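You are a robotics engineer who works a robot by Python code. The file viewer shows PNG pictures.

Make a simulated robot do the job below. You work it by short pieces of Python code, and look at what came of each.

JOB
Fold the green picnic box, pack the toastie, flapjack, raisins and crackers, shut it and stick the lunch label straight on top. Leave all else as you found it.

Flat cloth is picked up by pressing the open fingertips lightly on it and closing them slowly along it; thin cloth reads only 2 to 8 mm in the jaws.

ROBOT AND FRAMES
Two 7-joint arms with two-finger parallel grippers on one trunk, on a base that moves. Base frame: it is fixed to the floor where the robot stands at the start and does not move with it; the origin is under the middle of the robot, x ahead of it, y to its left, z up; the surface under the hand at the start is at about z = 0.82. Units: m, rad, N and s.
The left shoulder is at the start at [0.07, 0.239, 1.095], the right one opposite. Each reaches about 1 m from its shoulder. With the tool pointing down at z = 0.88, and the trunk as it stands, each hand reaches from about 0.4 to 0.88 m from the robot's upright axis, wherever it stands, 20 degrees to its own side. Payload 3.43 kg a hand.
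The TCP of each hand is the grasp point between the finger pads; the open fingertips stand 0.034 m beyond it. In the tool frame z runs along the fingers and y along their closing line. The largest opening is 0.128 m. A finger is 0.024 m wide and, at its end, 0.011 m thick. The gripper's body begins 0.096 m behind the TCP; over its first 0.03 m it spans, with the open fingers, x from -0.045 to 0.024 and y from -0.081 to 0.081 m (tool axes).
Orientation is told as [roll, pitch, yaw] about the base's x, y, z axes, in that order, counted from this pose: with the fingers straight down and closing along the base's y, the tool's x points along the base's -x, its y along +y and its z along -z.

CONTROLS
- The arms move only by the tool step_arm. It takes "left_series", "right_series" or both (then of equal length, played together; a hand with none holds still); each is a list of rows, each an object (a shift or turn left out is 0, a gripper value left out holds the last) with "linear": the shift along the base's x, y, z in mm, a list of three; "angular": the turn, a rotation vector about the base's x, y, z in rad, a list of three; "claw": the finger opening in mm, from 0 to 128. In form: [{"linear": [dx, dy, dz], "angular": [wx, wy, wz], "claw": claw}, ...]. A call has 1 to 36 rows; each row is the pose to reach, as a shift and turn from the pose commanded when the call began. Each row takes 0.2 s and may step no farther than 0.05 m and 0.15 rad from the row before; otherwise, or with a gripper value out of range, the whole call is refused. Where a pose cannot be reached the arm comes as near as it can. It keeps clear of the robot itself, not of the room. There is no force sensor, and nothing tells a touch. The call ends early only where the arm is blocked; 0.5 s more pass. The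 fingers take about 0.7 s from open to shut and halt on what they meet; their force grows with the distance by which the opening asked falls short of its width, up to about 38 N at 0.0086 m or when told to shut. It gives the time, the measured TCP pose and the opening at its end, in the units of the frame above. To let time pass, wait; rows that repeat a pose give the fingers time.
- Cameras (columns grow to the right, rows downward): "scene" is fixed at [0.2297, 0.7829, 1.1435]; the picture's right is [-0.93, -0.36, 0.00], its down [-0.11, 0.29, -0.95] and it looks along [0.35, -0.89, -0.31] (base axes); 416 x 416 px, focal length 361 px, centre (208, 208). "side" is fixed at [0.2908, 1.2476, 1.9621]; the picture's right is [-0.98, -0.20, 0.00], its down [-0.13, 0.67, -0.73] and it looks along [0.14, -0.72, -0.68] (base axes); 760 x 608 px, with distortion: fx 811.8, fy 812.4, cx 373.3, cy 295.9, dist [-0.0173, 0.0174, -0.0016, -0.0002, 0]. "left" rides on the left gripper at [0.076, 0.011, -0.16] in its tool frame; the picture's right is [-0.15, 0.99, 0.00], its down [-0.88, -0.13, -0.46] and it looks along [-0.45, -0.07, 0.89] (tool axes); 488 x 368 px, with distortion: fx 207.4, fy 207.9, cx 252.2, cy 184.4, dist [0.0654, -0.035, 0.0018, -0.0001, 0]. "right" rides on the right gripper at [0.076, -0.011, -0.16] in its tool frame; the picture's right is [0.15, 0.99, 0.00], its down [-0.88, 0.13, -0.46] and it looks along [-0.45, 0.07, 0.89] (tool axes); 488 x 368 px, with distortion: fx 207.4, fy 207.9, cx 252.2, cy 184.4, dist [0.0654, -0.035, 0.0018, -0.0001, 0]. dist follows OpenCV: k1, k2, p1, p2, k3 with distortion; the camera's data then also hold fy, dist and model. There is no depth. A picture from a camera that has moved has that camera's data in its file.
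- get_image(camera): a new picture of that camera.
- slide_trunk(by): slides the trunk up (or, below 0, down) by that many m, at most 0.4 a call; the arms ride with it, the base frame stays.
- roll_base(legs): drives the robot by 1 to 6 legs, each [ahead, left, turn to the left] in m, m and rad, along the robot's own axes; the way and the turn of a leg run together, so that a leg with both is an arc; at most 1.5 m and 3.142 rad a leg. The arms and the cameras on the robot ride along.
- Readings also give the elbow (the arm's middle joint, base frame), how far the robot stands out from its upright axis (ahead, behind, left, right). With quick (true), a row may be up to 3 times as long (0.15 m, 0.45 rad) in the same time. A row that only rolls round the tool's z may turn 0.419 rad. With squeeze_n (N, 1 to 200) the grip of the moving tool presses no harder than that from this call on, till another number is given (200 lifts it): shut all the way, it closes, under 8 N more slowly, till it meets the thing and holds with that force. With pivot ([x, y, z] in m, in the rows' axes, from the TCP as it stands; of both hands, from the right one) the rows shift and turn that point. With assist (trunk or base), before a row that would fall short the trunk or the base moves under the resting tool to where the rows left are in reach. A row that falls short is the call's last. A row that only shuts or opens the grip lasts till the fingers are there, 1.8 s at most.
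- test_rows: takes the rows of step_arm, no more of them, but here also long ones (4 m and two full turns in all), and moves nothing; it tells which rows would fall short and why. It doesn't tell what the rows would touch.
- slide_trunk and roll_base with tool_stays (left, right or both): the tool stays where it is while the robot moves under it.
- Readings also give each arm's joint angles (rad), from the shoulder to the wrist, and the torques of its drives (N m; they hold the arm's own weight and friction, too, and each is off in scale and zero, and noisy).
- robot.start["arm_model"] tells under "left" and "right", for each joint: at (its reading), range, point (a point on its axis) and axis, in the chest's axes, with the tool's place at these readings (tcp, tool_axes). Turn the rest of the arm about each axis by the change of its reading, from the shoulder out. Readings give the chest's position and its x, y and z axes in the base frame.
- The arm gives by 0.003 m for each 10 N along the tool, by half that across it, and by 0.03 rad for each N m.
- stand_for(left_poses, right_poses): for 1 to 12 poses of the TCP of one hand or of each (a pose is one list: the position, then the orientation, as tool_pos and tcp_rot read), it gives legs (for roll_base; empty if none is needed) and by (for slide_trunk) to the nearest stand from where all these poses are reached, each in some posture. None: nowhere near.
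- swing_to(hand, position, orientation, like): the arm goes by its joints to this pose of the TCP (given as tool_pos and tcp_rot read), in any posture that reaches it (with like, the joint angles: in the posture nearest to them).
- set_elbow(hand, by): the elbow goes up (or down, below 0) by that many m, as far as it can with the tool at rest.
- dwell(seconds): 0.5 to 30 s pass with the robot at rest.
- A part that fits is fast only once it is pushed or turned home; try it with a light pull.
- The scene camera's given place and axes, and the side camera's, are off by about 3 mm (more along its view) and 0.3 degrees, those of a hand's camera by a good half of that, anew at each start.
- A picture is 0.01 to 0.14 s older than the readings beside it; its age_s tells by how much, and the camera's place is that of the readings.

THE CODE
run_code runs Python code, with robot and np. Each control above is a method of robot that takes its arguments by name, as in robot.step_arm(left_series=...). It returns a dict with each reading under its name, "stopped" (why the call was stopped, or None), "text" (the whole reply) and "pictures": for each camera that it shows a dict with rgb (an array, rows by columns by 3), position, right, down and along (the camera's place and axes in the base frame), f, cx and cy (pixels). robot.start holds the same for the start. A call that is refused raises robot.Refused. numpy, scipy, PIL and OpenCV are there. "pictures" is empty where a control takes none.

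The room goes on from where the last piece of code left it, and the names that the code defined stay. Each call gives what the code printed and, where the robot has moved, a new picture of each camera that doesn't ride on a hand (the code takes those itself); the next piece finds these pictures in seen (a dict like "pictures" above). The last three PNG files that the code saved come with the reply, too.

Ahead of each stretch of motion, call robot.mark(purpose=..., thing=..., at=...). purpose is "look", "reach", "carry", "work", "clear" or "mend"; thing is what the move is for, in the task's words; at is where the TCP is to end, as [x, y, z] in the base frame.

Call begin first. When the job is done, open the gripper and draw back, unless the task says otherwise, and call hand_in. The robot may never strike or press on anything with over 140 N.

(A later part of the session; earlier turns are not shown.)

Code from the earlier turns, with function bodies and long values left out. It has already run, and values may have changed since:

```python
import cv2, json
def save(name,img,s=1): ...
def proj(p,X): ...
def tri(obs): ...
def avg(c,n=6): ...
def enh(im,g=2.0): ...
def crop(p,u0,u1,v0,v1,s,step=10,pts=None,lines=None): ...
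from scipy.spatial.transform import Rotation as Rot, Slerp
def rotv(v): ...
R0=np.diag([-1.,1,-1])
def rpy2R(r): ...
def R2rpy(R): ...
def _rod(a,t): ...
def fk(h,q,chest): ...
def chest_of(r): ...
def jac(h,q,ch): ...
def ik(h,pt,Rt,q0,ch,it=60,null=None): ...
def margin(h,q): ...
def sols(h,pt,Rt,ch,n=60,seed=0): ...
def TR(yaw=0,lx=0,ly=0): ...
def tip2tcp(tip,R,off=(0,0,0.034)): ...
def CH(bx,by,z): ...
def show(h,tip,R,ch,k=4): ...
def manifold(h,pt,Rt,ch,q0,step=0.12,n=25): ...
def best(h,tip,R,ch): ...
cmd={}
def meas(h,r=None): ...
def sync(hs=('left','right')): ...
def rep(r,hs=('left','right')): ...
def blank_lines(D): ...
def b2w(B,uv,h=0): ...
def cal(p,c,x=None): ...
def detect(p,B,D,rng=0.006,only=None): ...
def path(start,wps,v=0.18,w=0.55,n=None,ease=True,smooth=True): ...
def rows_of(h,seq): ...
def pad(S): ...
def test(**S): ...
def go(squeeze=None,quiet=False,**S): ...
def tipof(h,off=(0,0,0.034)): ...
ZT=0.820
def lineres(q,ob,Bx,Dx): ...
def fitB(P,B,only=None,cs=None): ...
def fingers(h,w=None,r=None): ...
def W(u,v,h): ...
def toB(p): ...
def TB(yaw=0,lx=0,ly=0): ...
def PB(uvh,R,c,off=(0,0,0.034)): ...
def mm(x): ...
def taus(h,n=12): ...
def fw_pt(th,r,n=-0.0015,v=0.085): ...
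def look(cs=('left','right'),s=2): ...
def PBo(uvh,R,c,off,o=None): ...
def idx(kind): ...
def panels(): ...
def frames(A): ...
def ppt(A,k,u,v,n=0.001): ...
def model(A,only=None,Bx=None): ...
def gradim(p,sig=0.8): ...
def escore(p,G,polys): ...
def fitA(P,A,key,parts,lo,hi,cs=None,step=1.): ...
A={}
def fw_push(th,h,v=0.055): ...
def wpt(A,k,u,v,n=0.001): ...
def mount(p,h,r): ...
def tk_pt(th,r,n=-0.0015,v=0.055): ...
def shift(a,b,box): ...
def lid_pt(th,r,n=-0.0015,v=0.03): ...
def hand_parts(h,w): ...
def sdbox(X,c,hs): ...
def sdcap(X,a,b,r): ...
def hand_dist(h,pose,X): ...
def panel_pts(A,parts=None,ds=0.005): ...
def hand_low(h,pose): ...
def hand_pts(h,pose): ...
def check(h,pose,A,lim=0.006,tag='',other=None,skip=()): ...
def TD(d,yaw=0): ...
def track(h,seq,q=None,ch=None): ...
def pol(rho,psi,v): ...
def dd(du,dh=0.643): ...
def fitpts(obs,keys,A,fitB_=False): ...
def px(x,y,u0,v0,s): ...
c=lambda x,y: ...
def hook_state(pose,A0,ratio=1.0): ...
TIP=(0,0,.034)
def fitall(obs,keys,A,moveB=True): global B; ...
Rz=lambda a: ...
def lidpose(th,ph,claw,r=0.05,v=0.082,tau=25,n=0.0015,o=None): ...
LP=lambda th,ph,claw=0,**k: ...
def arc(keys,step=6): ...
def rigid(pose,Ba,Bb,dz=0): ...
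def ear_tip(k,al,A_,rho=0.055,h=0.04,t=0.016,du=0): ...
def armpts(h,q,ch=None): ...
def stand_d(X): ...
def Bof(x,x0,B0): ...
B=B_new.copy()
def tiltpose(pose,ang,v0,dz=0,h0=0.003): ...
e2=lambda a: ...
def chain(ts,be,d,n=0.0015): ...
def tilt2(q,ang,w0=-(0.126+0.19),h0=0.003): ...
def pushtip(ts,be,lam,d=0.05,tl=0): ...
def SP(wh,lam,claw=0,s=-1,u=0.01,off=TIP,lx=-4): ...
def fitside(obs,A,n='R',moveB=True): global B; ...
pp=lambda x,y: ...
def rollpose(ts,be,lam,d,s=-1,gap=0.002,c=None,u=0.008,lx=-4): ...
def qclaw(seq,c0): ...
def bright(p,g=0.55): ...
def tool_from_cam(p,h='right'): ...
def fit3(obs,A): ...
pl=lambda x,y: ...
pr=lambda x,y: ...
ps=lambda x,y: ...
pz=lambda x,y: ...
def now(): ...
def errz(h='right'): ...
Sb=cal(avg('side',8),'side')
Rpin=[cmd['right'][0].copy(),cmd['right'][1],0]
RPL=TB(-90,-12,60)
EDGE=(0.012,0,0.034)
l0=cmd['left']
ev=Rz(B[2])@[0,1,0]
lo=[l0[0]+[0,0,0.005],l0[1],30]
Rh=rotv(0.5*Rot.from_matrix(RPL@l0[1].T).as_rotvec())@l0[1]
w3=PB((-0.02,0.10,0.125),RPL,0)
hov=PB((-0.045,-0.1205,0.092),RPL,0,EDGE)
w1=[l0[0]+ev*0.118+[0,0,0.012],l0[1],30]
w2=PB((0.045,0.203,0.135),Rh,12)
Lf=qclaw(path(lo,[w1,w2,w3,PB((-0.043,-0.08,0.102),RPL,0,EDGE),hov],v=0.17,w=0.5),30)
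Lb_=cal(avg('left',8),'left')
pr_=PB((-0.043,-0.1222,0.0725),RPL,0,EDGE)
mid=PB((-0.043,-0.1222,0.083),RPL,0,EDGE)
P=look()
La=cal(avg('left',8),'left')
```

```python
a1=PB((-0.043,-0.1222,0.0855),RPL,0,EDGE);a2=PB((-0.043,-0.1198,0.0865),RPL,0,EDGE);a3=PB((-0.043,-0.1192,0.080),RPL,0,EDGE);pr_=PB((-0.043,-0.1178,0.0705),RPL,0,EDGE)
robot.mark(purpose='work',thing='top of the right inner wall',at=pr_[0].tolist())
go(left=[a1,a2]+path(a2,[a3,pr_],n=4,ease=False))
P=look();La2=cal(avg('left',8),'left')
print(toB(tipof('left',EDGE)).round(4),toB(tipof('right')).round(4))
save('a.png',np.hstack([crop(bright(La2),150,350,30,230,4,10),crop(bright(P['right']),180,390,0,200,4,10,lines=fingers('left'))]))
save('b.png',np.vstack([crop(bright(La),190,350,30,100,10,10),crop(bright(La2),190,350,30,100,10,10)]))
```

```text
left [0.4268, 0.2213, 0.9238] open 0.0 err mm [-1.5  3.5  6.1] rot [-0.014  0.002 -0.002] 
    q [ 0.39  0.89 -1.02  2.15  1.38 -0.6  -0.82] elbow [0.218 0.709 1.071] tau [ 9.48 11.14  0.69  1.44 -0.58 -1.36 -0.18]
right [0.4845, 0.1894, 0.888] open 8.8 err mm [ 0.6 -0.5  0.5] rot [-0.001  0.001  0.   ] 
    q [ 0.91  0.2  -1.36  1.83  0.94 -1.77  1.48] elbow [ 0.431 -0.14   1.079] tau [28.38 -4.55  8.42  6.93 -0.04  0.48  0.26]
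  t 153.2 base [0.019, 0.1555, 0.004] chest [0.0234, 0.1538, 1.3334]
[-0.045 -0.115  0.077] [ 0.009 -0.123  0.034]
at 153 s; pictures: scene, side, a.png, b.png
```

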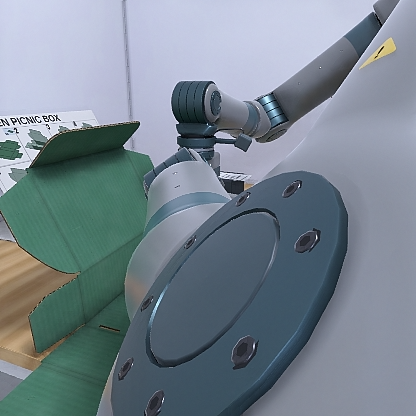

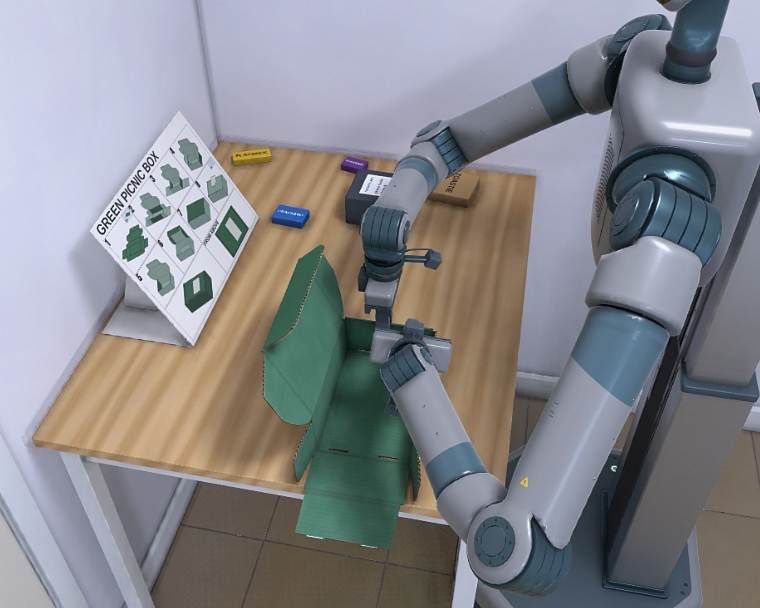

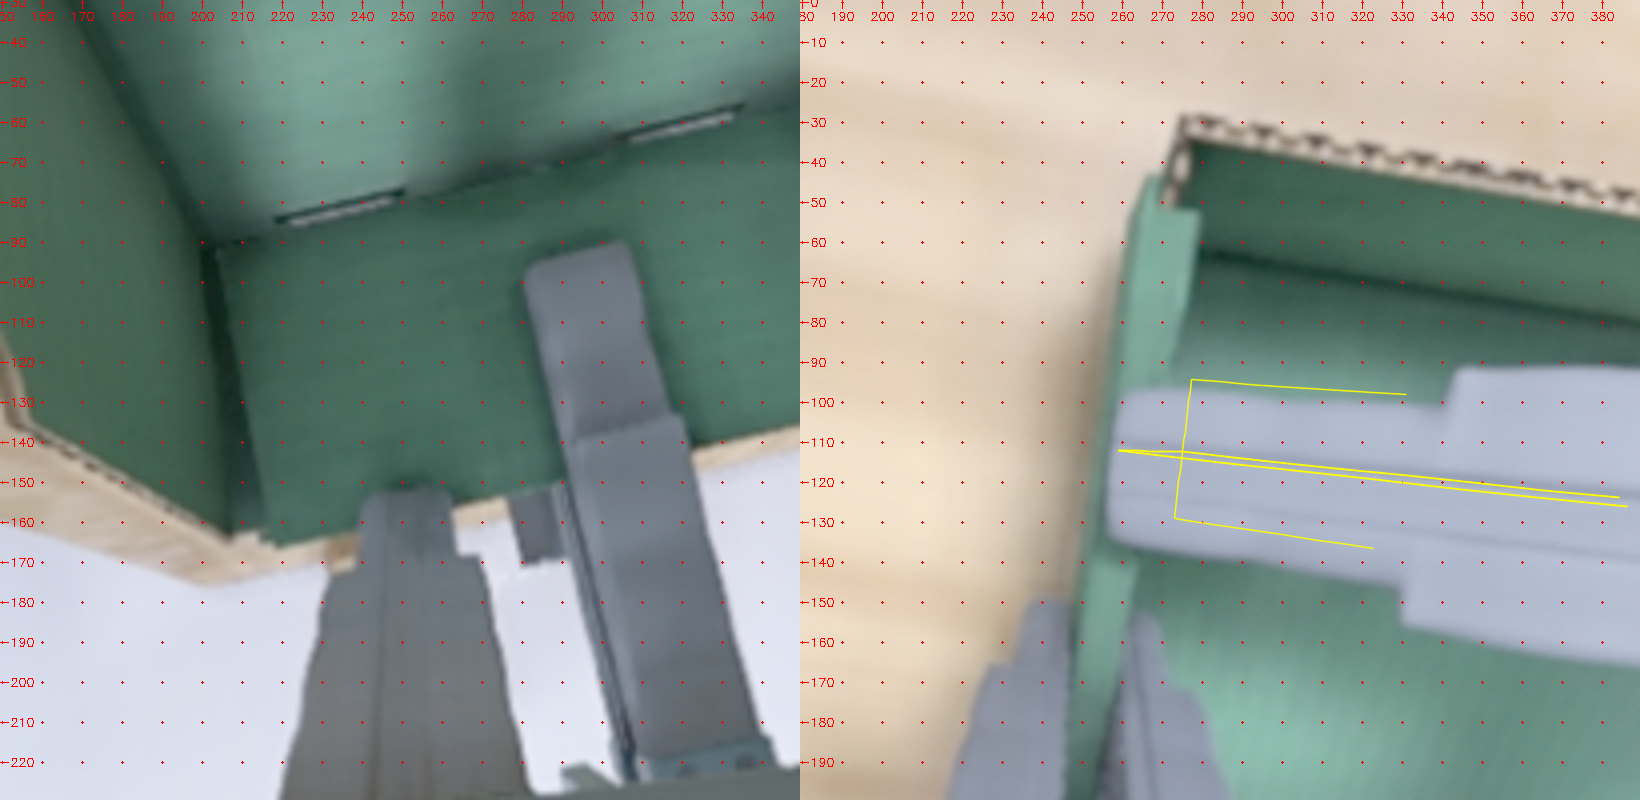

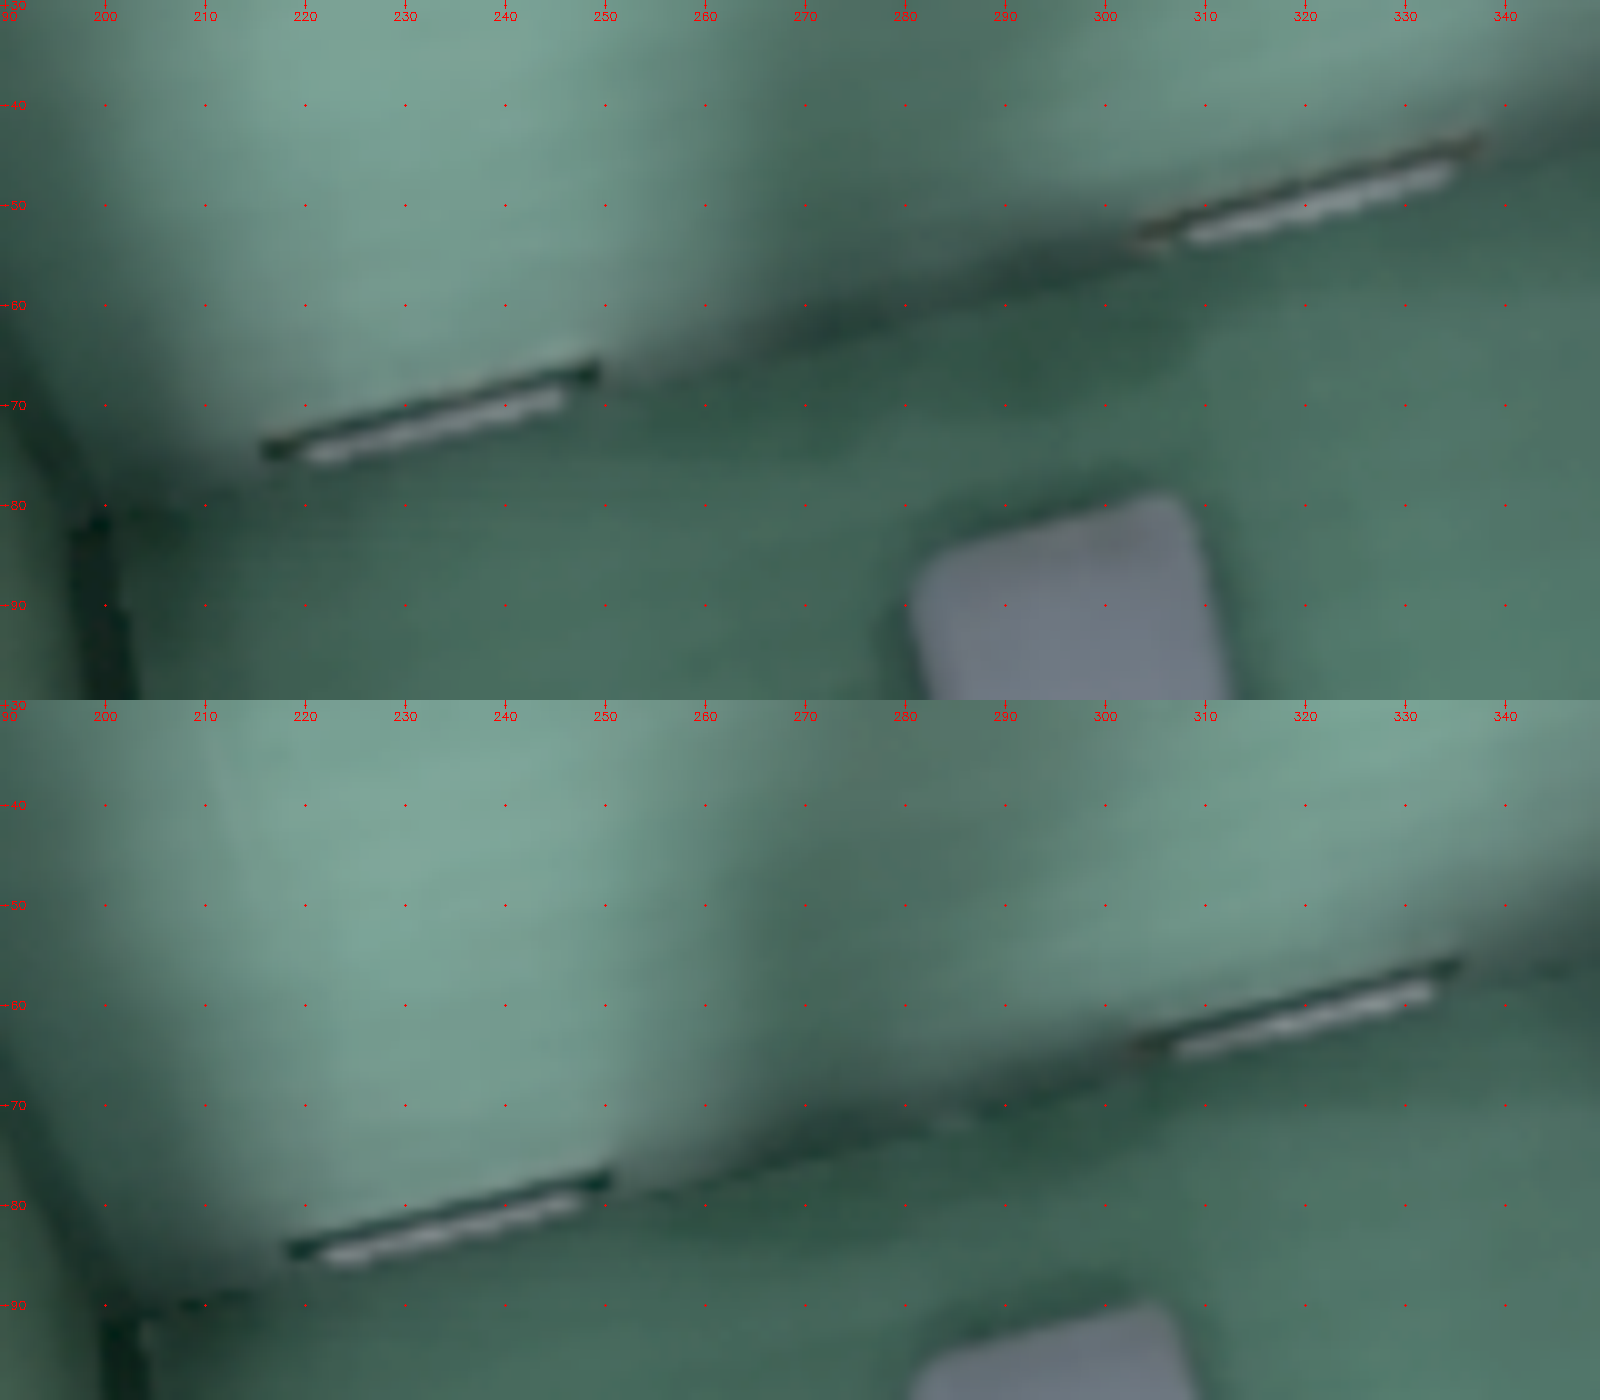

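```python
from scipy.ndimage import map_coordinates
def samp(p,X):
    uv=proj(p,X);return np.stack([map_coordinates(p['rgb'][...,k].astype(float),[uv[...,1],uv[...,0]],order=1) for k in range(3)],-1)
def wallview(p,v,us,hs):
    U,H=np.meshgrid(us,hs);c_,s_=np.cos(B[2]),np.sin(B[2]);X=np.stack([B[0]+c_*U-s_*v,B[1]+s_*U+c_*v,ZT+H],-1);return samp(p,X)
us=np.arange(-0.095,0.085,0.0001);hs=np.arange(0.016,-0.012,-0.0001)
ims=[]
for p_ in (Lb_,La,La2):
    im=wallview(p_,-0.1186,us,hs);ims.append(255*(im/255)**0.5)
    for nm,(u0,u1) in dict(tabF=(-0.052,-0.036),between=(-0.018,-0.002),tabB=(0.036,0.052)).items():
        pf=im[:,(us>u0)&(us<u1)].mean(1)[::5];print(nm,' '.join('%d'%x for x in pf[12:42,0]))
print('h mm',(hs[::5][12:42]*1000).round(1))
im=np.vstack(ims).astype(np.uint8).copy()
for k in range(3):
    for h_ in (0.0,0.003,0.006): y=k*len(hs)+int((0.016-h_)/0.0001);cv2.line(im,(0,y),(60,y),(255,0,0),1);cv2.line(im,(900,y),(960,y),(255,0,0),1)
save('a.png',im)
hs2=np.arange(0.098,0.066,-0.0001)
im=np.vstack([255*(wallview(p_,-0.1226,us,hs2)/255)**0.6 for p_ in (Lb_,La,La2)]).astype(np.uint8).copy()
for k in range(3):
    for h_ in (0.078,0.080,0.082,0.084): y=k*len(hs2)+int((0.098-h_)/0.0001);cv2.line(im,(0,y),(40,y),(255,0,0),1);cv2.line(im,(250,y),(290,y),(255,0,0),1);cv2.line(im,(1400,y),(1440,y),(255,0,0),1)
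save('b.png',im)
```

```text
tabF 19 19 23 30 41 49 52 47 35 24 19 25 36 48 55 57 56 55 54 54 54 54 55 56 57 58 58 58 58 58
between 14 14 14 14 14 14 15 16 17 18 19 20 22 24 26 27 28 29 29 30 31 32 33 33 34 35 35 35 35 36
tabB 22 22 23 25 33 44 57 66 66 56 41 29 25 29 37 42 42 42 40 39 39 40 42 44 45 47 48 49 49 50
tabF 18 17 17 16 18 23 33 45 51 46 35 23 19 26 38 48 54 56 55 54 53 53 53 54 55 56 56 57 57 57
between 13 13 13 13 13 12 12 12 13 14 15 15 16 17 19 20 22 23 23 24 24 25 25 26 27 27 27 28 28 28
tabB 20 19 19 19 19 23 32 44 57 61 54 41 28 23 25 32 38 41 41 40 40 40 41 43 45 46 48 49 50 50
tabF 16 20 28 40 51 53 42 27 19 21 34 48 55 57 56 55 54 54 54 55 55 56 56 56 56 56 57 58 59 60
between 12 11 9 9 10 11 12 13 14 15 16 18 19 21 22 23 23 24 25 26 26 27 27 27 28 28 28 28 29 30
tabB 15 16 22 31 43 53 53 41 26 17 18 28 38 43 45 45 44 44 45 47 49 50 51 52 53 54 54 55 56 57
h mm [10.   9.5  9.   8.5  8.   7.5  7.   6.5  6.   5.5  5.   4.5  4.   3.5  3.   2.5  2.   1.5  1.   0.5  0.  -0.5 -1.  -1.5 -2.  -2.5 -3.  -3.5 -4.  -4.5]
at 153 s; pictures: a.png, b.png
```

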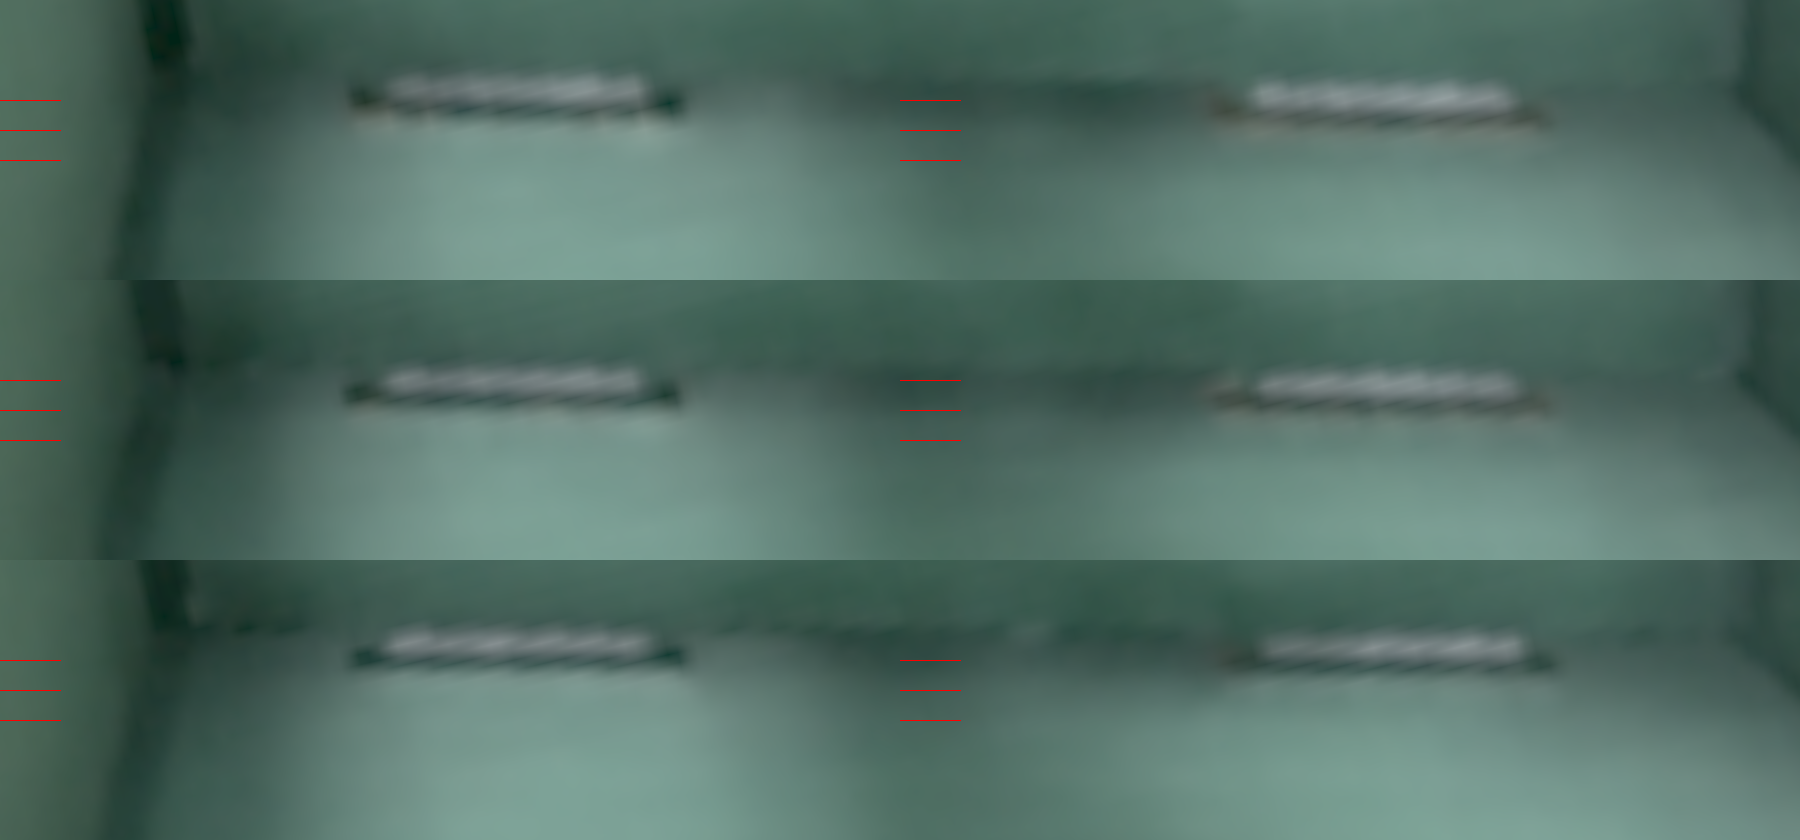

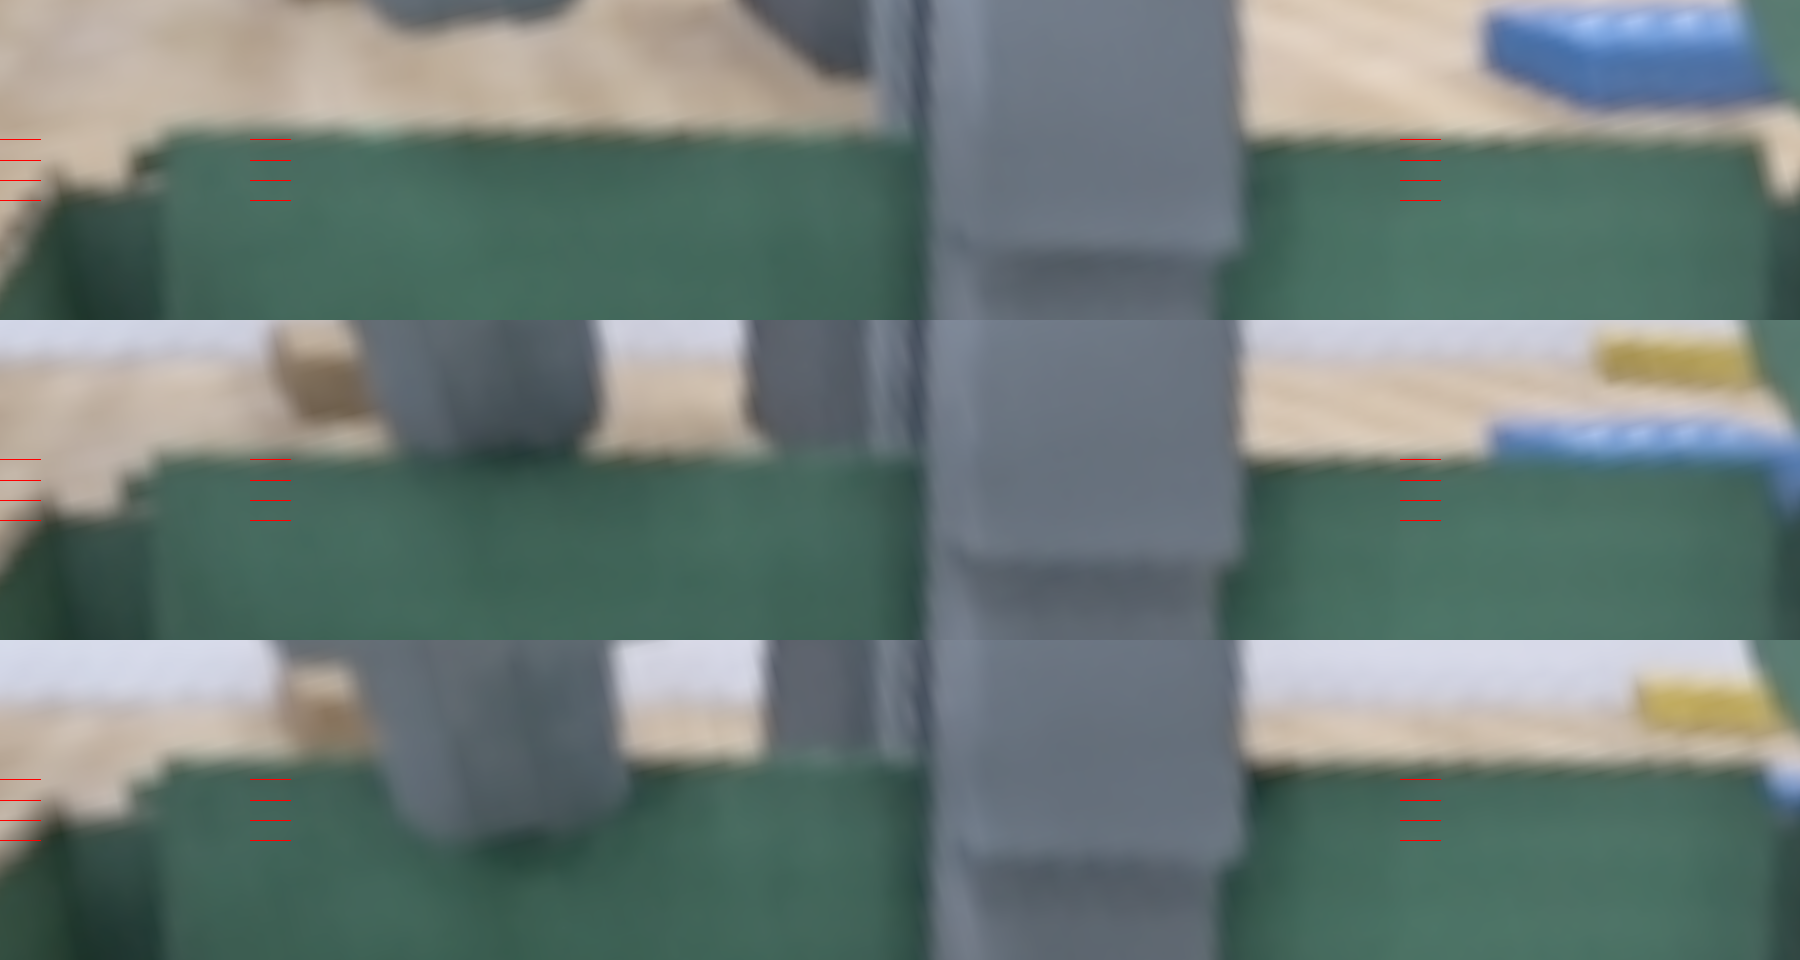

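```python
def TAZ(az,lean,yaw=0):
    """tool leant by lean toward azimuth az (deg from +u), with the given yaw before leaning"""
    return Rz(B[2]+np.radians(az))@rotv([0,np.radians(lean),0])@Rz(np.radians(yaw-az))@R0
az=128;RP2=TAZ(az,58,az+180)
print(RP2.round(2),np.degrees(Rot.from_matrix(RP2@RPL.T).magnitude()))
b1=PB((-0.043,-0.116,0.090),RPL,0,EDGE);b2=PB((-0.040,-0.1215,0.089),RP2,0,EDGE);b3=PB((-0.040,-0.1215,0.080),RP2,0,EDGE);pr_=PB((-0.040,-0.1205,0.069),RP2,0,EDGE)
Lf=path(cmd['left'],[b1,b2],v=0.08,w=0.5);Lf+=path(b2,[b3,pr_],n=4,ease=False)
for x in Lf: check('left',x,A,lim=0.01,tag=str(toB(x[0]+x[1]@EDGE).round(3)),other=[Rpin[0],Rpin[1],9])
for (q,e,el) in track('left',Lf)[::3]: print(q.round(2),round(e,4),el.round(3),margin('left',q).min().round(2))
if test(left=Lf):
    robot.mark(purpose='work',thing='top of the right inner wall',at=pr_[0].tolist())
    go(left=Lf)
    P=look();La3=cal(avg('left',8),'left')
    print(toB(tipof('left',EDGE)).round(4),toB(tipof('right')).round(4))
    save('a.png',np.hstack([crop(bright(La3),130,380,0,200,4,10),crop(bright(P['right']),180,390,0,200,4,10,lines=fingers('left'))]))
    save('b.png',np.vstack([255*(wallview(p_,-0.1186,us,hs)/255)**0.5 for p_ in (La2,La3)]+[255*(wallview(p_,-0.1226,us,hs2)/255)**0.6 for p_ in (La2,La3)]))
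```

```text
[[-0.33  0.78  0.53]
 [ 0.41  0.62 -0.66]
 [-0.85  0.   -0.53]] 35.16802711394506
[-0.043 -0.117  0.08 ] tip+/efR 5.9; tip-/efR 5.0; tip+/outR 8.3; tip-/outR 7.1; tip+/rolR 2.7; tip-/rolR 1.5; tip+/innR 2.7; tip-/innR 1.6; fing+/OTHER 25
[-0.043 -0.116  0.09 ] tip-/rolR 9.1; tip-/innR 9.1; fing+/OTHER 21
[-0.041 -0.116  0.09 ] tip-/rolR 8.9; tip-/innR 8.9; fing+/OTHER 24
[-0.04  -0.116  0.09 ] tip-/rolR 8.8; tip-/innR 8.8; tip+/OTHER 24
[-0.04  -0.116  0.09 ] tip-/rolR 8.7; tip-/innR 8.7; tip+/OTHER 23
[-0.039 -0.117  0.09 ] tip+/rolR 9.7; tip-/rolR 8.7; tip+/innR 9.7; tip-/innR 8.7; tip+/OTHER 21
[-0.039 -0.118  0.089] tip-/outR 10.0; tip+/rolR 9.1; tip-/rolR 8.8; tip+/innR 9.1; tip-/innR 8.8; tip+/OTHER 21
[-0.04  -0.12   0.089] tip-/outR 9.6; tip+/rolR 8.7; tip-/rolR 8.7; tip+/innR 8.7; tip-/innR 8.7; tip+/OTHER 20
[-0.04  -0.122  0.089] tip-/outR 9.6; tip+/rolR 8.5; tip-/rolR 8.6; tip+/innR 8.5; tip-/innR 8.6; tip+/OTHER 20
[-0.04  -0.122  0.084] tip+/efR 5.7; tip-/efR 5.6; tip+/outR 6.5; tip-/outR 4.6; tip+/rolR 3.5; tip-/rolR 3.8; tip+/innR 3.5; tip-/innR 3.8; tip+/OTHER 22
[-0.04  -0.121  0.079] tip+/efR 1.4; tip-/efR 0.8; tip+/outR 3.9; tip-/outR -0.2; tip+/rolR -1.0; tip-/rolR -0.1; tip+/innR -0.9; tip-/innR 0.1; tip+/OTHER 20
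[-0.04  -0.121  0.074] tip+/efR -0.5; tip-/efR -2.8; tip+/outR 2.2; tip-/outR -2.8; tip+/rolR -2.2; tip-/rolR -3.0; tip+/innR -2.2; tip-/innR -3.0; tip+/OTHER 19
[-0.04  -0.12   0.069] tip+/efR -1.6; tip-/efR -5.0; tip+/outR 0.7; tip-/outR -3.8; tip+/rolR -3.4; tip-/rolR -5.0; tip+/innR -3.4; tip-/innR -5.0; tip+/OTHER 20
[ 0.41  0.89 -1.02  2.16  1.36 -0.62 -0.79] 0.0002 [0.221 0.706 1.071] 0.36
[ 0.28  0.87 -0.92  2.26  0.99 -0.62 -0.38] 0.0 [0.191 0.703 1.055] 0.25
[ 0.06  0.73 -0.74  2.37  0.57 -0.8  -0.01] 0.0 [0.133 0.663 1.002] 0.14
[-0.04  0.63 -0.69  2.4   0.39 -0.89  0.09] 0.0001 [0.102 0.629 0.975] 0.11
[-0.05  0.64 -0.7   2.37  0.38 -0.85  0.08] 0.0 [0.096 0.63  0.975] 0.15
TEST 13 rows: every row is in reach
left [0.4199, 0.2091, 0.931] open 0.0 err mm [-2.  -0.5 13.8] rot [-0.027 -0.022 -0.005] 
    q [-0.07  0.64 -0.68  2.4   0.39 -0.83  0.07] elbow [0.092 0.631 0.98 ] tau [-6.66 15.5  -1.6  -4.63 -0.12 -4.44 -0.2 ]
right [0.4845, 0.1896, 0.888] open 8.9 err mm [ 0.6 -0.3  0.5] rot [-0.003  0.001  0.   ] 
    q [ 0.91  0.2  -1.36  1.82  0.95 -1.77  1.48] elbow [ 0.43  -0.143  1.078] tau [28.97 -2.92  8.47  6.1   0.34 -0.07  0.14]
  t 156.2 base [0.019, 0.1555, 0.004] chest [0.0223, 0.1535, 1.3355]
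[-0.041 -0.122  0.084] [ 0.009 -0.123  0.034]
at 156 s; pictures: scene, side, a.png, b.png
```

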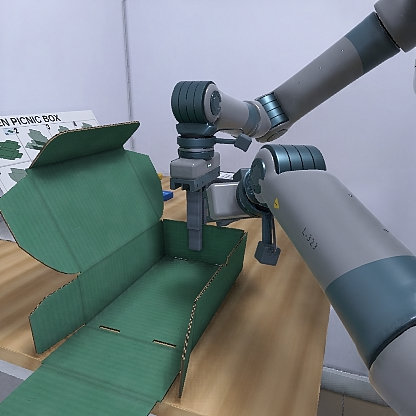

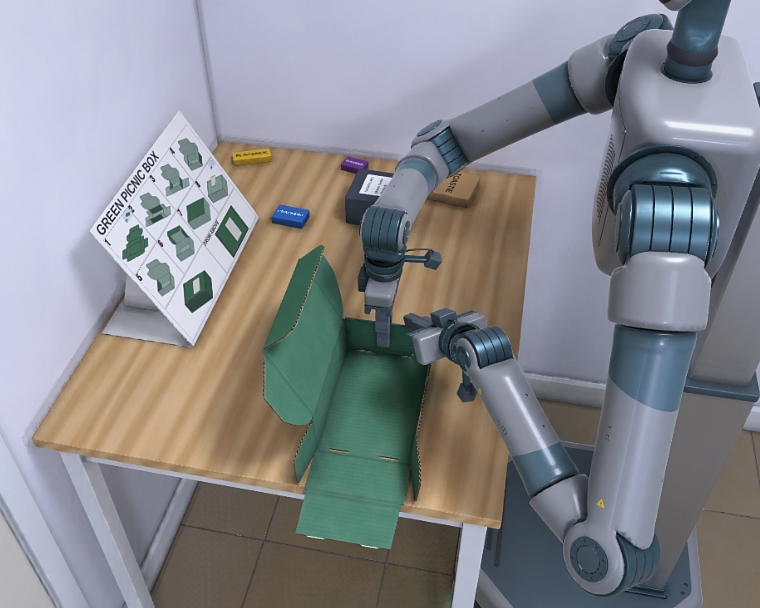

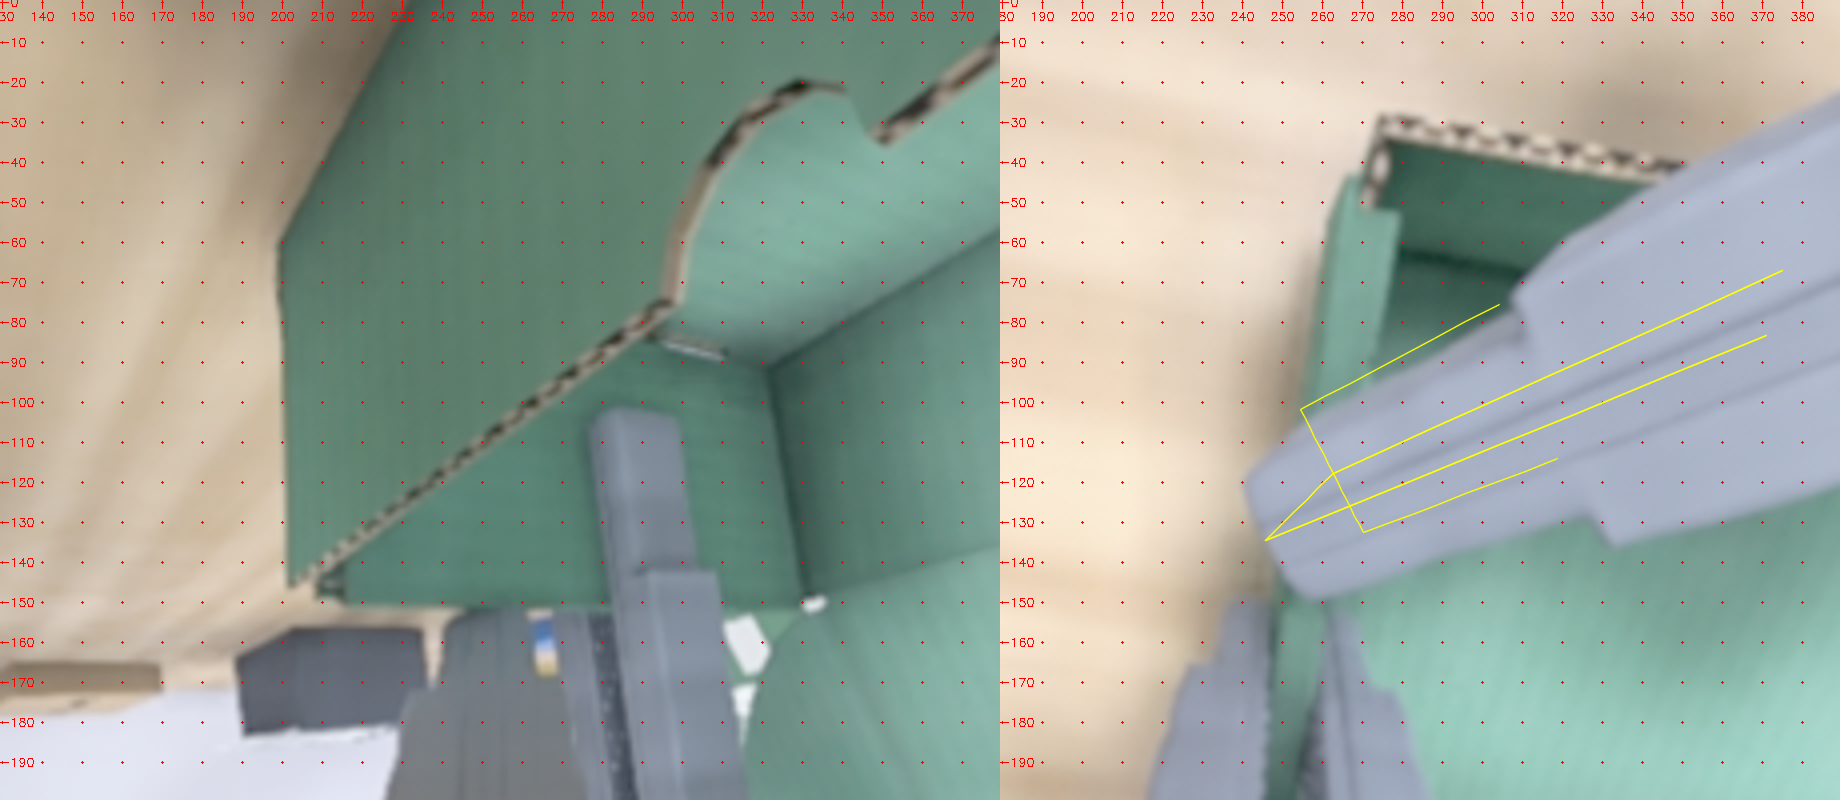

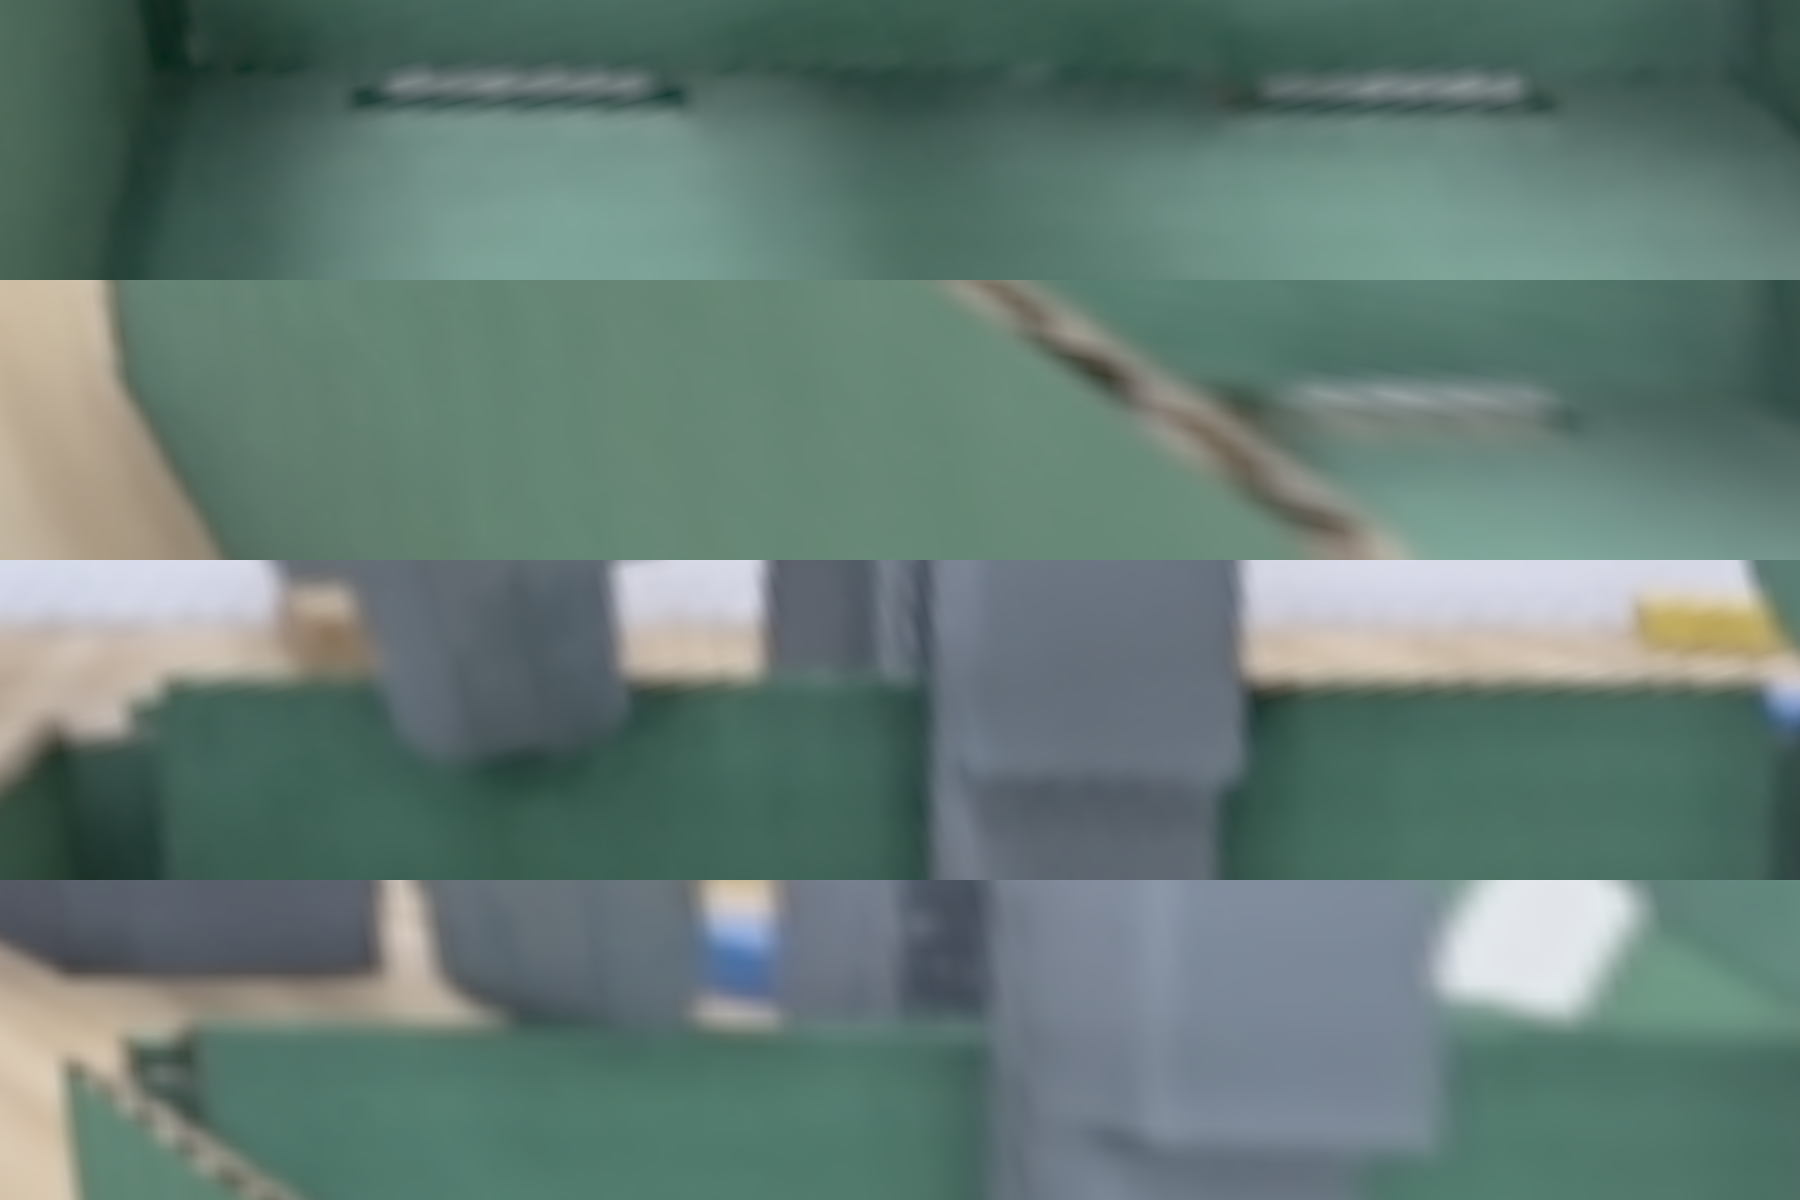

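```python
up_=PB((-0.040,-0.1215,0.0865),RP2,0,EDGE)
robot.mark(purpose='mend',thing='tabs of the right inner wall',at=up_[0].tolist())
Ro=[Rpin[0],Rpin[1],17.]
go(left=path(cmd['left'],[up_],n=2)+[up_],right=[Rpin,Rpin,Ro],squeeze=200)
P=look();La4=cal(avg('left',8),'left');Sa=cal(avg('side',8),'side')
print(toB(tipof('left',EDGE)).round(4),toB(tipof('right')).round(4))
save('a.png',np.hstack([crop(bright(La4),230,350,60,170,7.27,10),crop(bright(P['right']),180,390,0,200,4,10)]))
save('b.png',np.hstack([crop(bright(Sb),335,445,305,375,8.4,20),crop(bright(Sa),335,445,305,375,8.4,20)]))
```

```text
left [0.4219, 0.2095, 0.9365] open 0.0 err mm [0.  0.9 1.8] rot [-0.003  0.001  0.001] 
    q [-0.05  0.63 -0.67  2.42  0.39 -0.91  0.09] elbow [0.097 0.625 0.974] tau [ 6.27  6.6   1.29  5.57 -0.06 -0.09 -0.05]
right [0.4839, 0.1896, 0.8883] open 15.2 err mm [ 0.  -0.3  0.8] rot [-0.001  0.003  0.002] 
    q [ 0.91  0.2  -1.36  1.83  0.95 -1.77  1.48] elbow [ 0.43  -0.143  1.078] tau [28.3  -1.53  9.46  5.17  0.11  0.02  0.28]
  t 157.3 base [0.0189, 0.1555, 0.004] chest [0.0228, 0.1535, 1.3341]
[-0.04  -0.121  0.088] [ 0.008 -0.123  0.034]
Traceback (most recent call last):
  File "code89", line 7, in <module>
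    save('a.png',np.hstack([crop(bright(La4),230,350,60,170,7.27,10),crop(bright(P['right']),180,390,0,200,4,10)]))
                 ~~~~~~~~~^^^^^^^^^^^^^^^^^^^^^^^^^^^^^^^^^^^^^^^^^^^^^^^^^^^^^^^^^^^^^^^^^^^^^^^^^^^^^^^^^^^^^^^^
ValueError: all the input array dimensions except for the concatenation axis must match exactly, but along dimension 0, the array at index 0 has size 799 and the array at index 1 has size 800
at 157 s; pictures: scene, side, a.png
```

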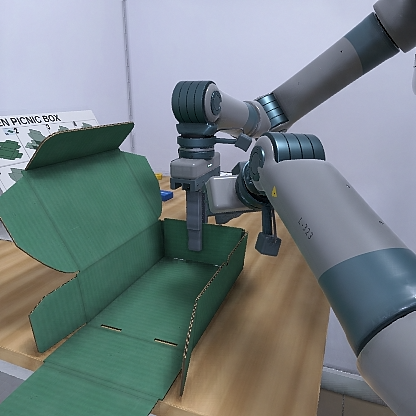

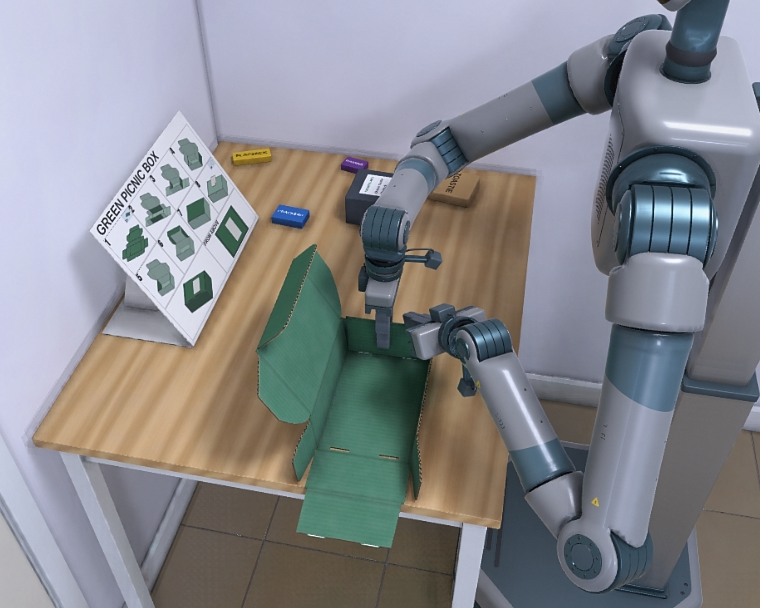

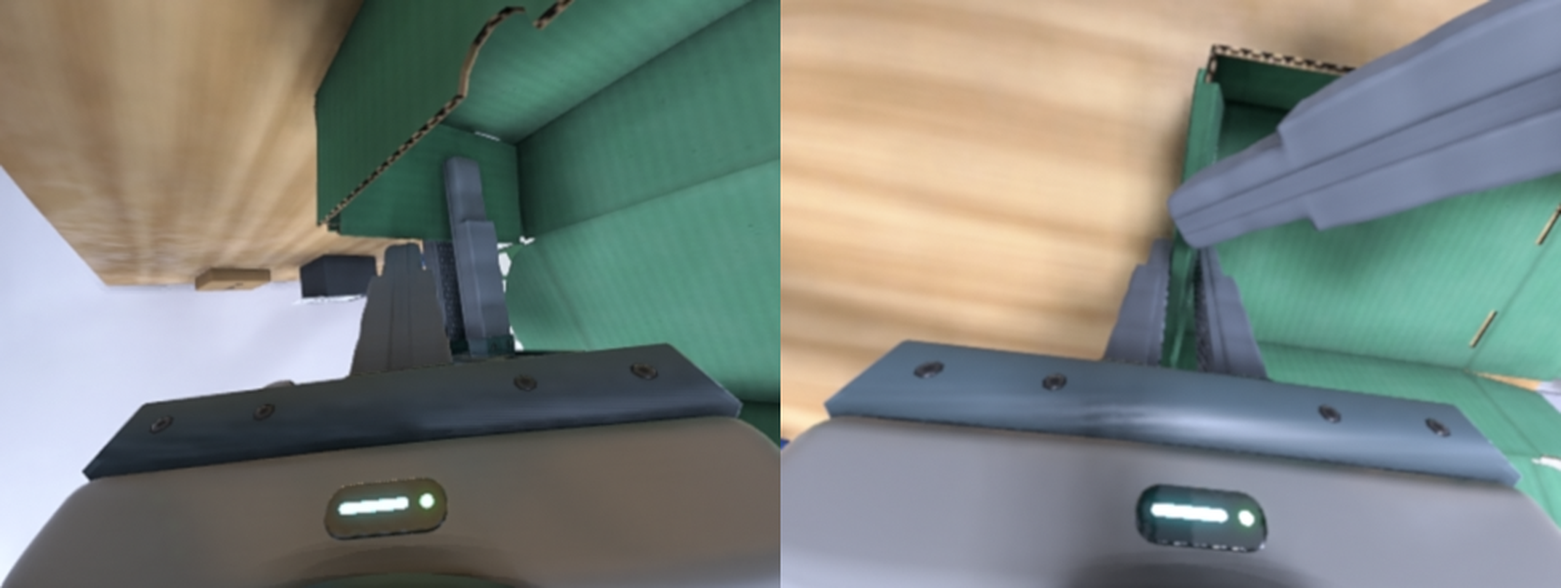

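```python
def hs_(*ims):
    H=max(i.shape[0] for i in ims);return np.hstack([np.pad(i,((0,H-i.shape[0]),(0,0),(0,0))) for i in ims])
def vs_(*ims):
    W_=max(i.shape[1] for i in ims);return np.vstack([np.pad(i,((0,0),(0,W_-i.shape[1]),(0,0))) for i in ims])
save('a.png',hs_(crop(bright(La3),250,350,60,170,7,10),crop(bright(La4),250,350,60,170,7,10),crop(bright(P['right']),230,300,20,200,4.3,10)))
save('b.png',hs_(crop(bright(Sb),335,445,305,375,8.4,20),crop(bright(Sa),335,445,305,375,8.4,20)))
```

```text
at 157 s; pictures: a.png, b.png
```

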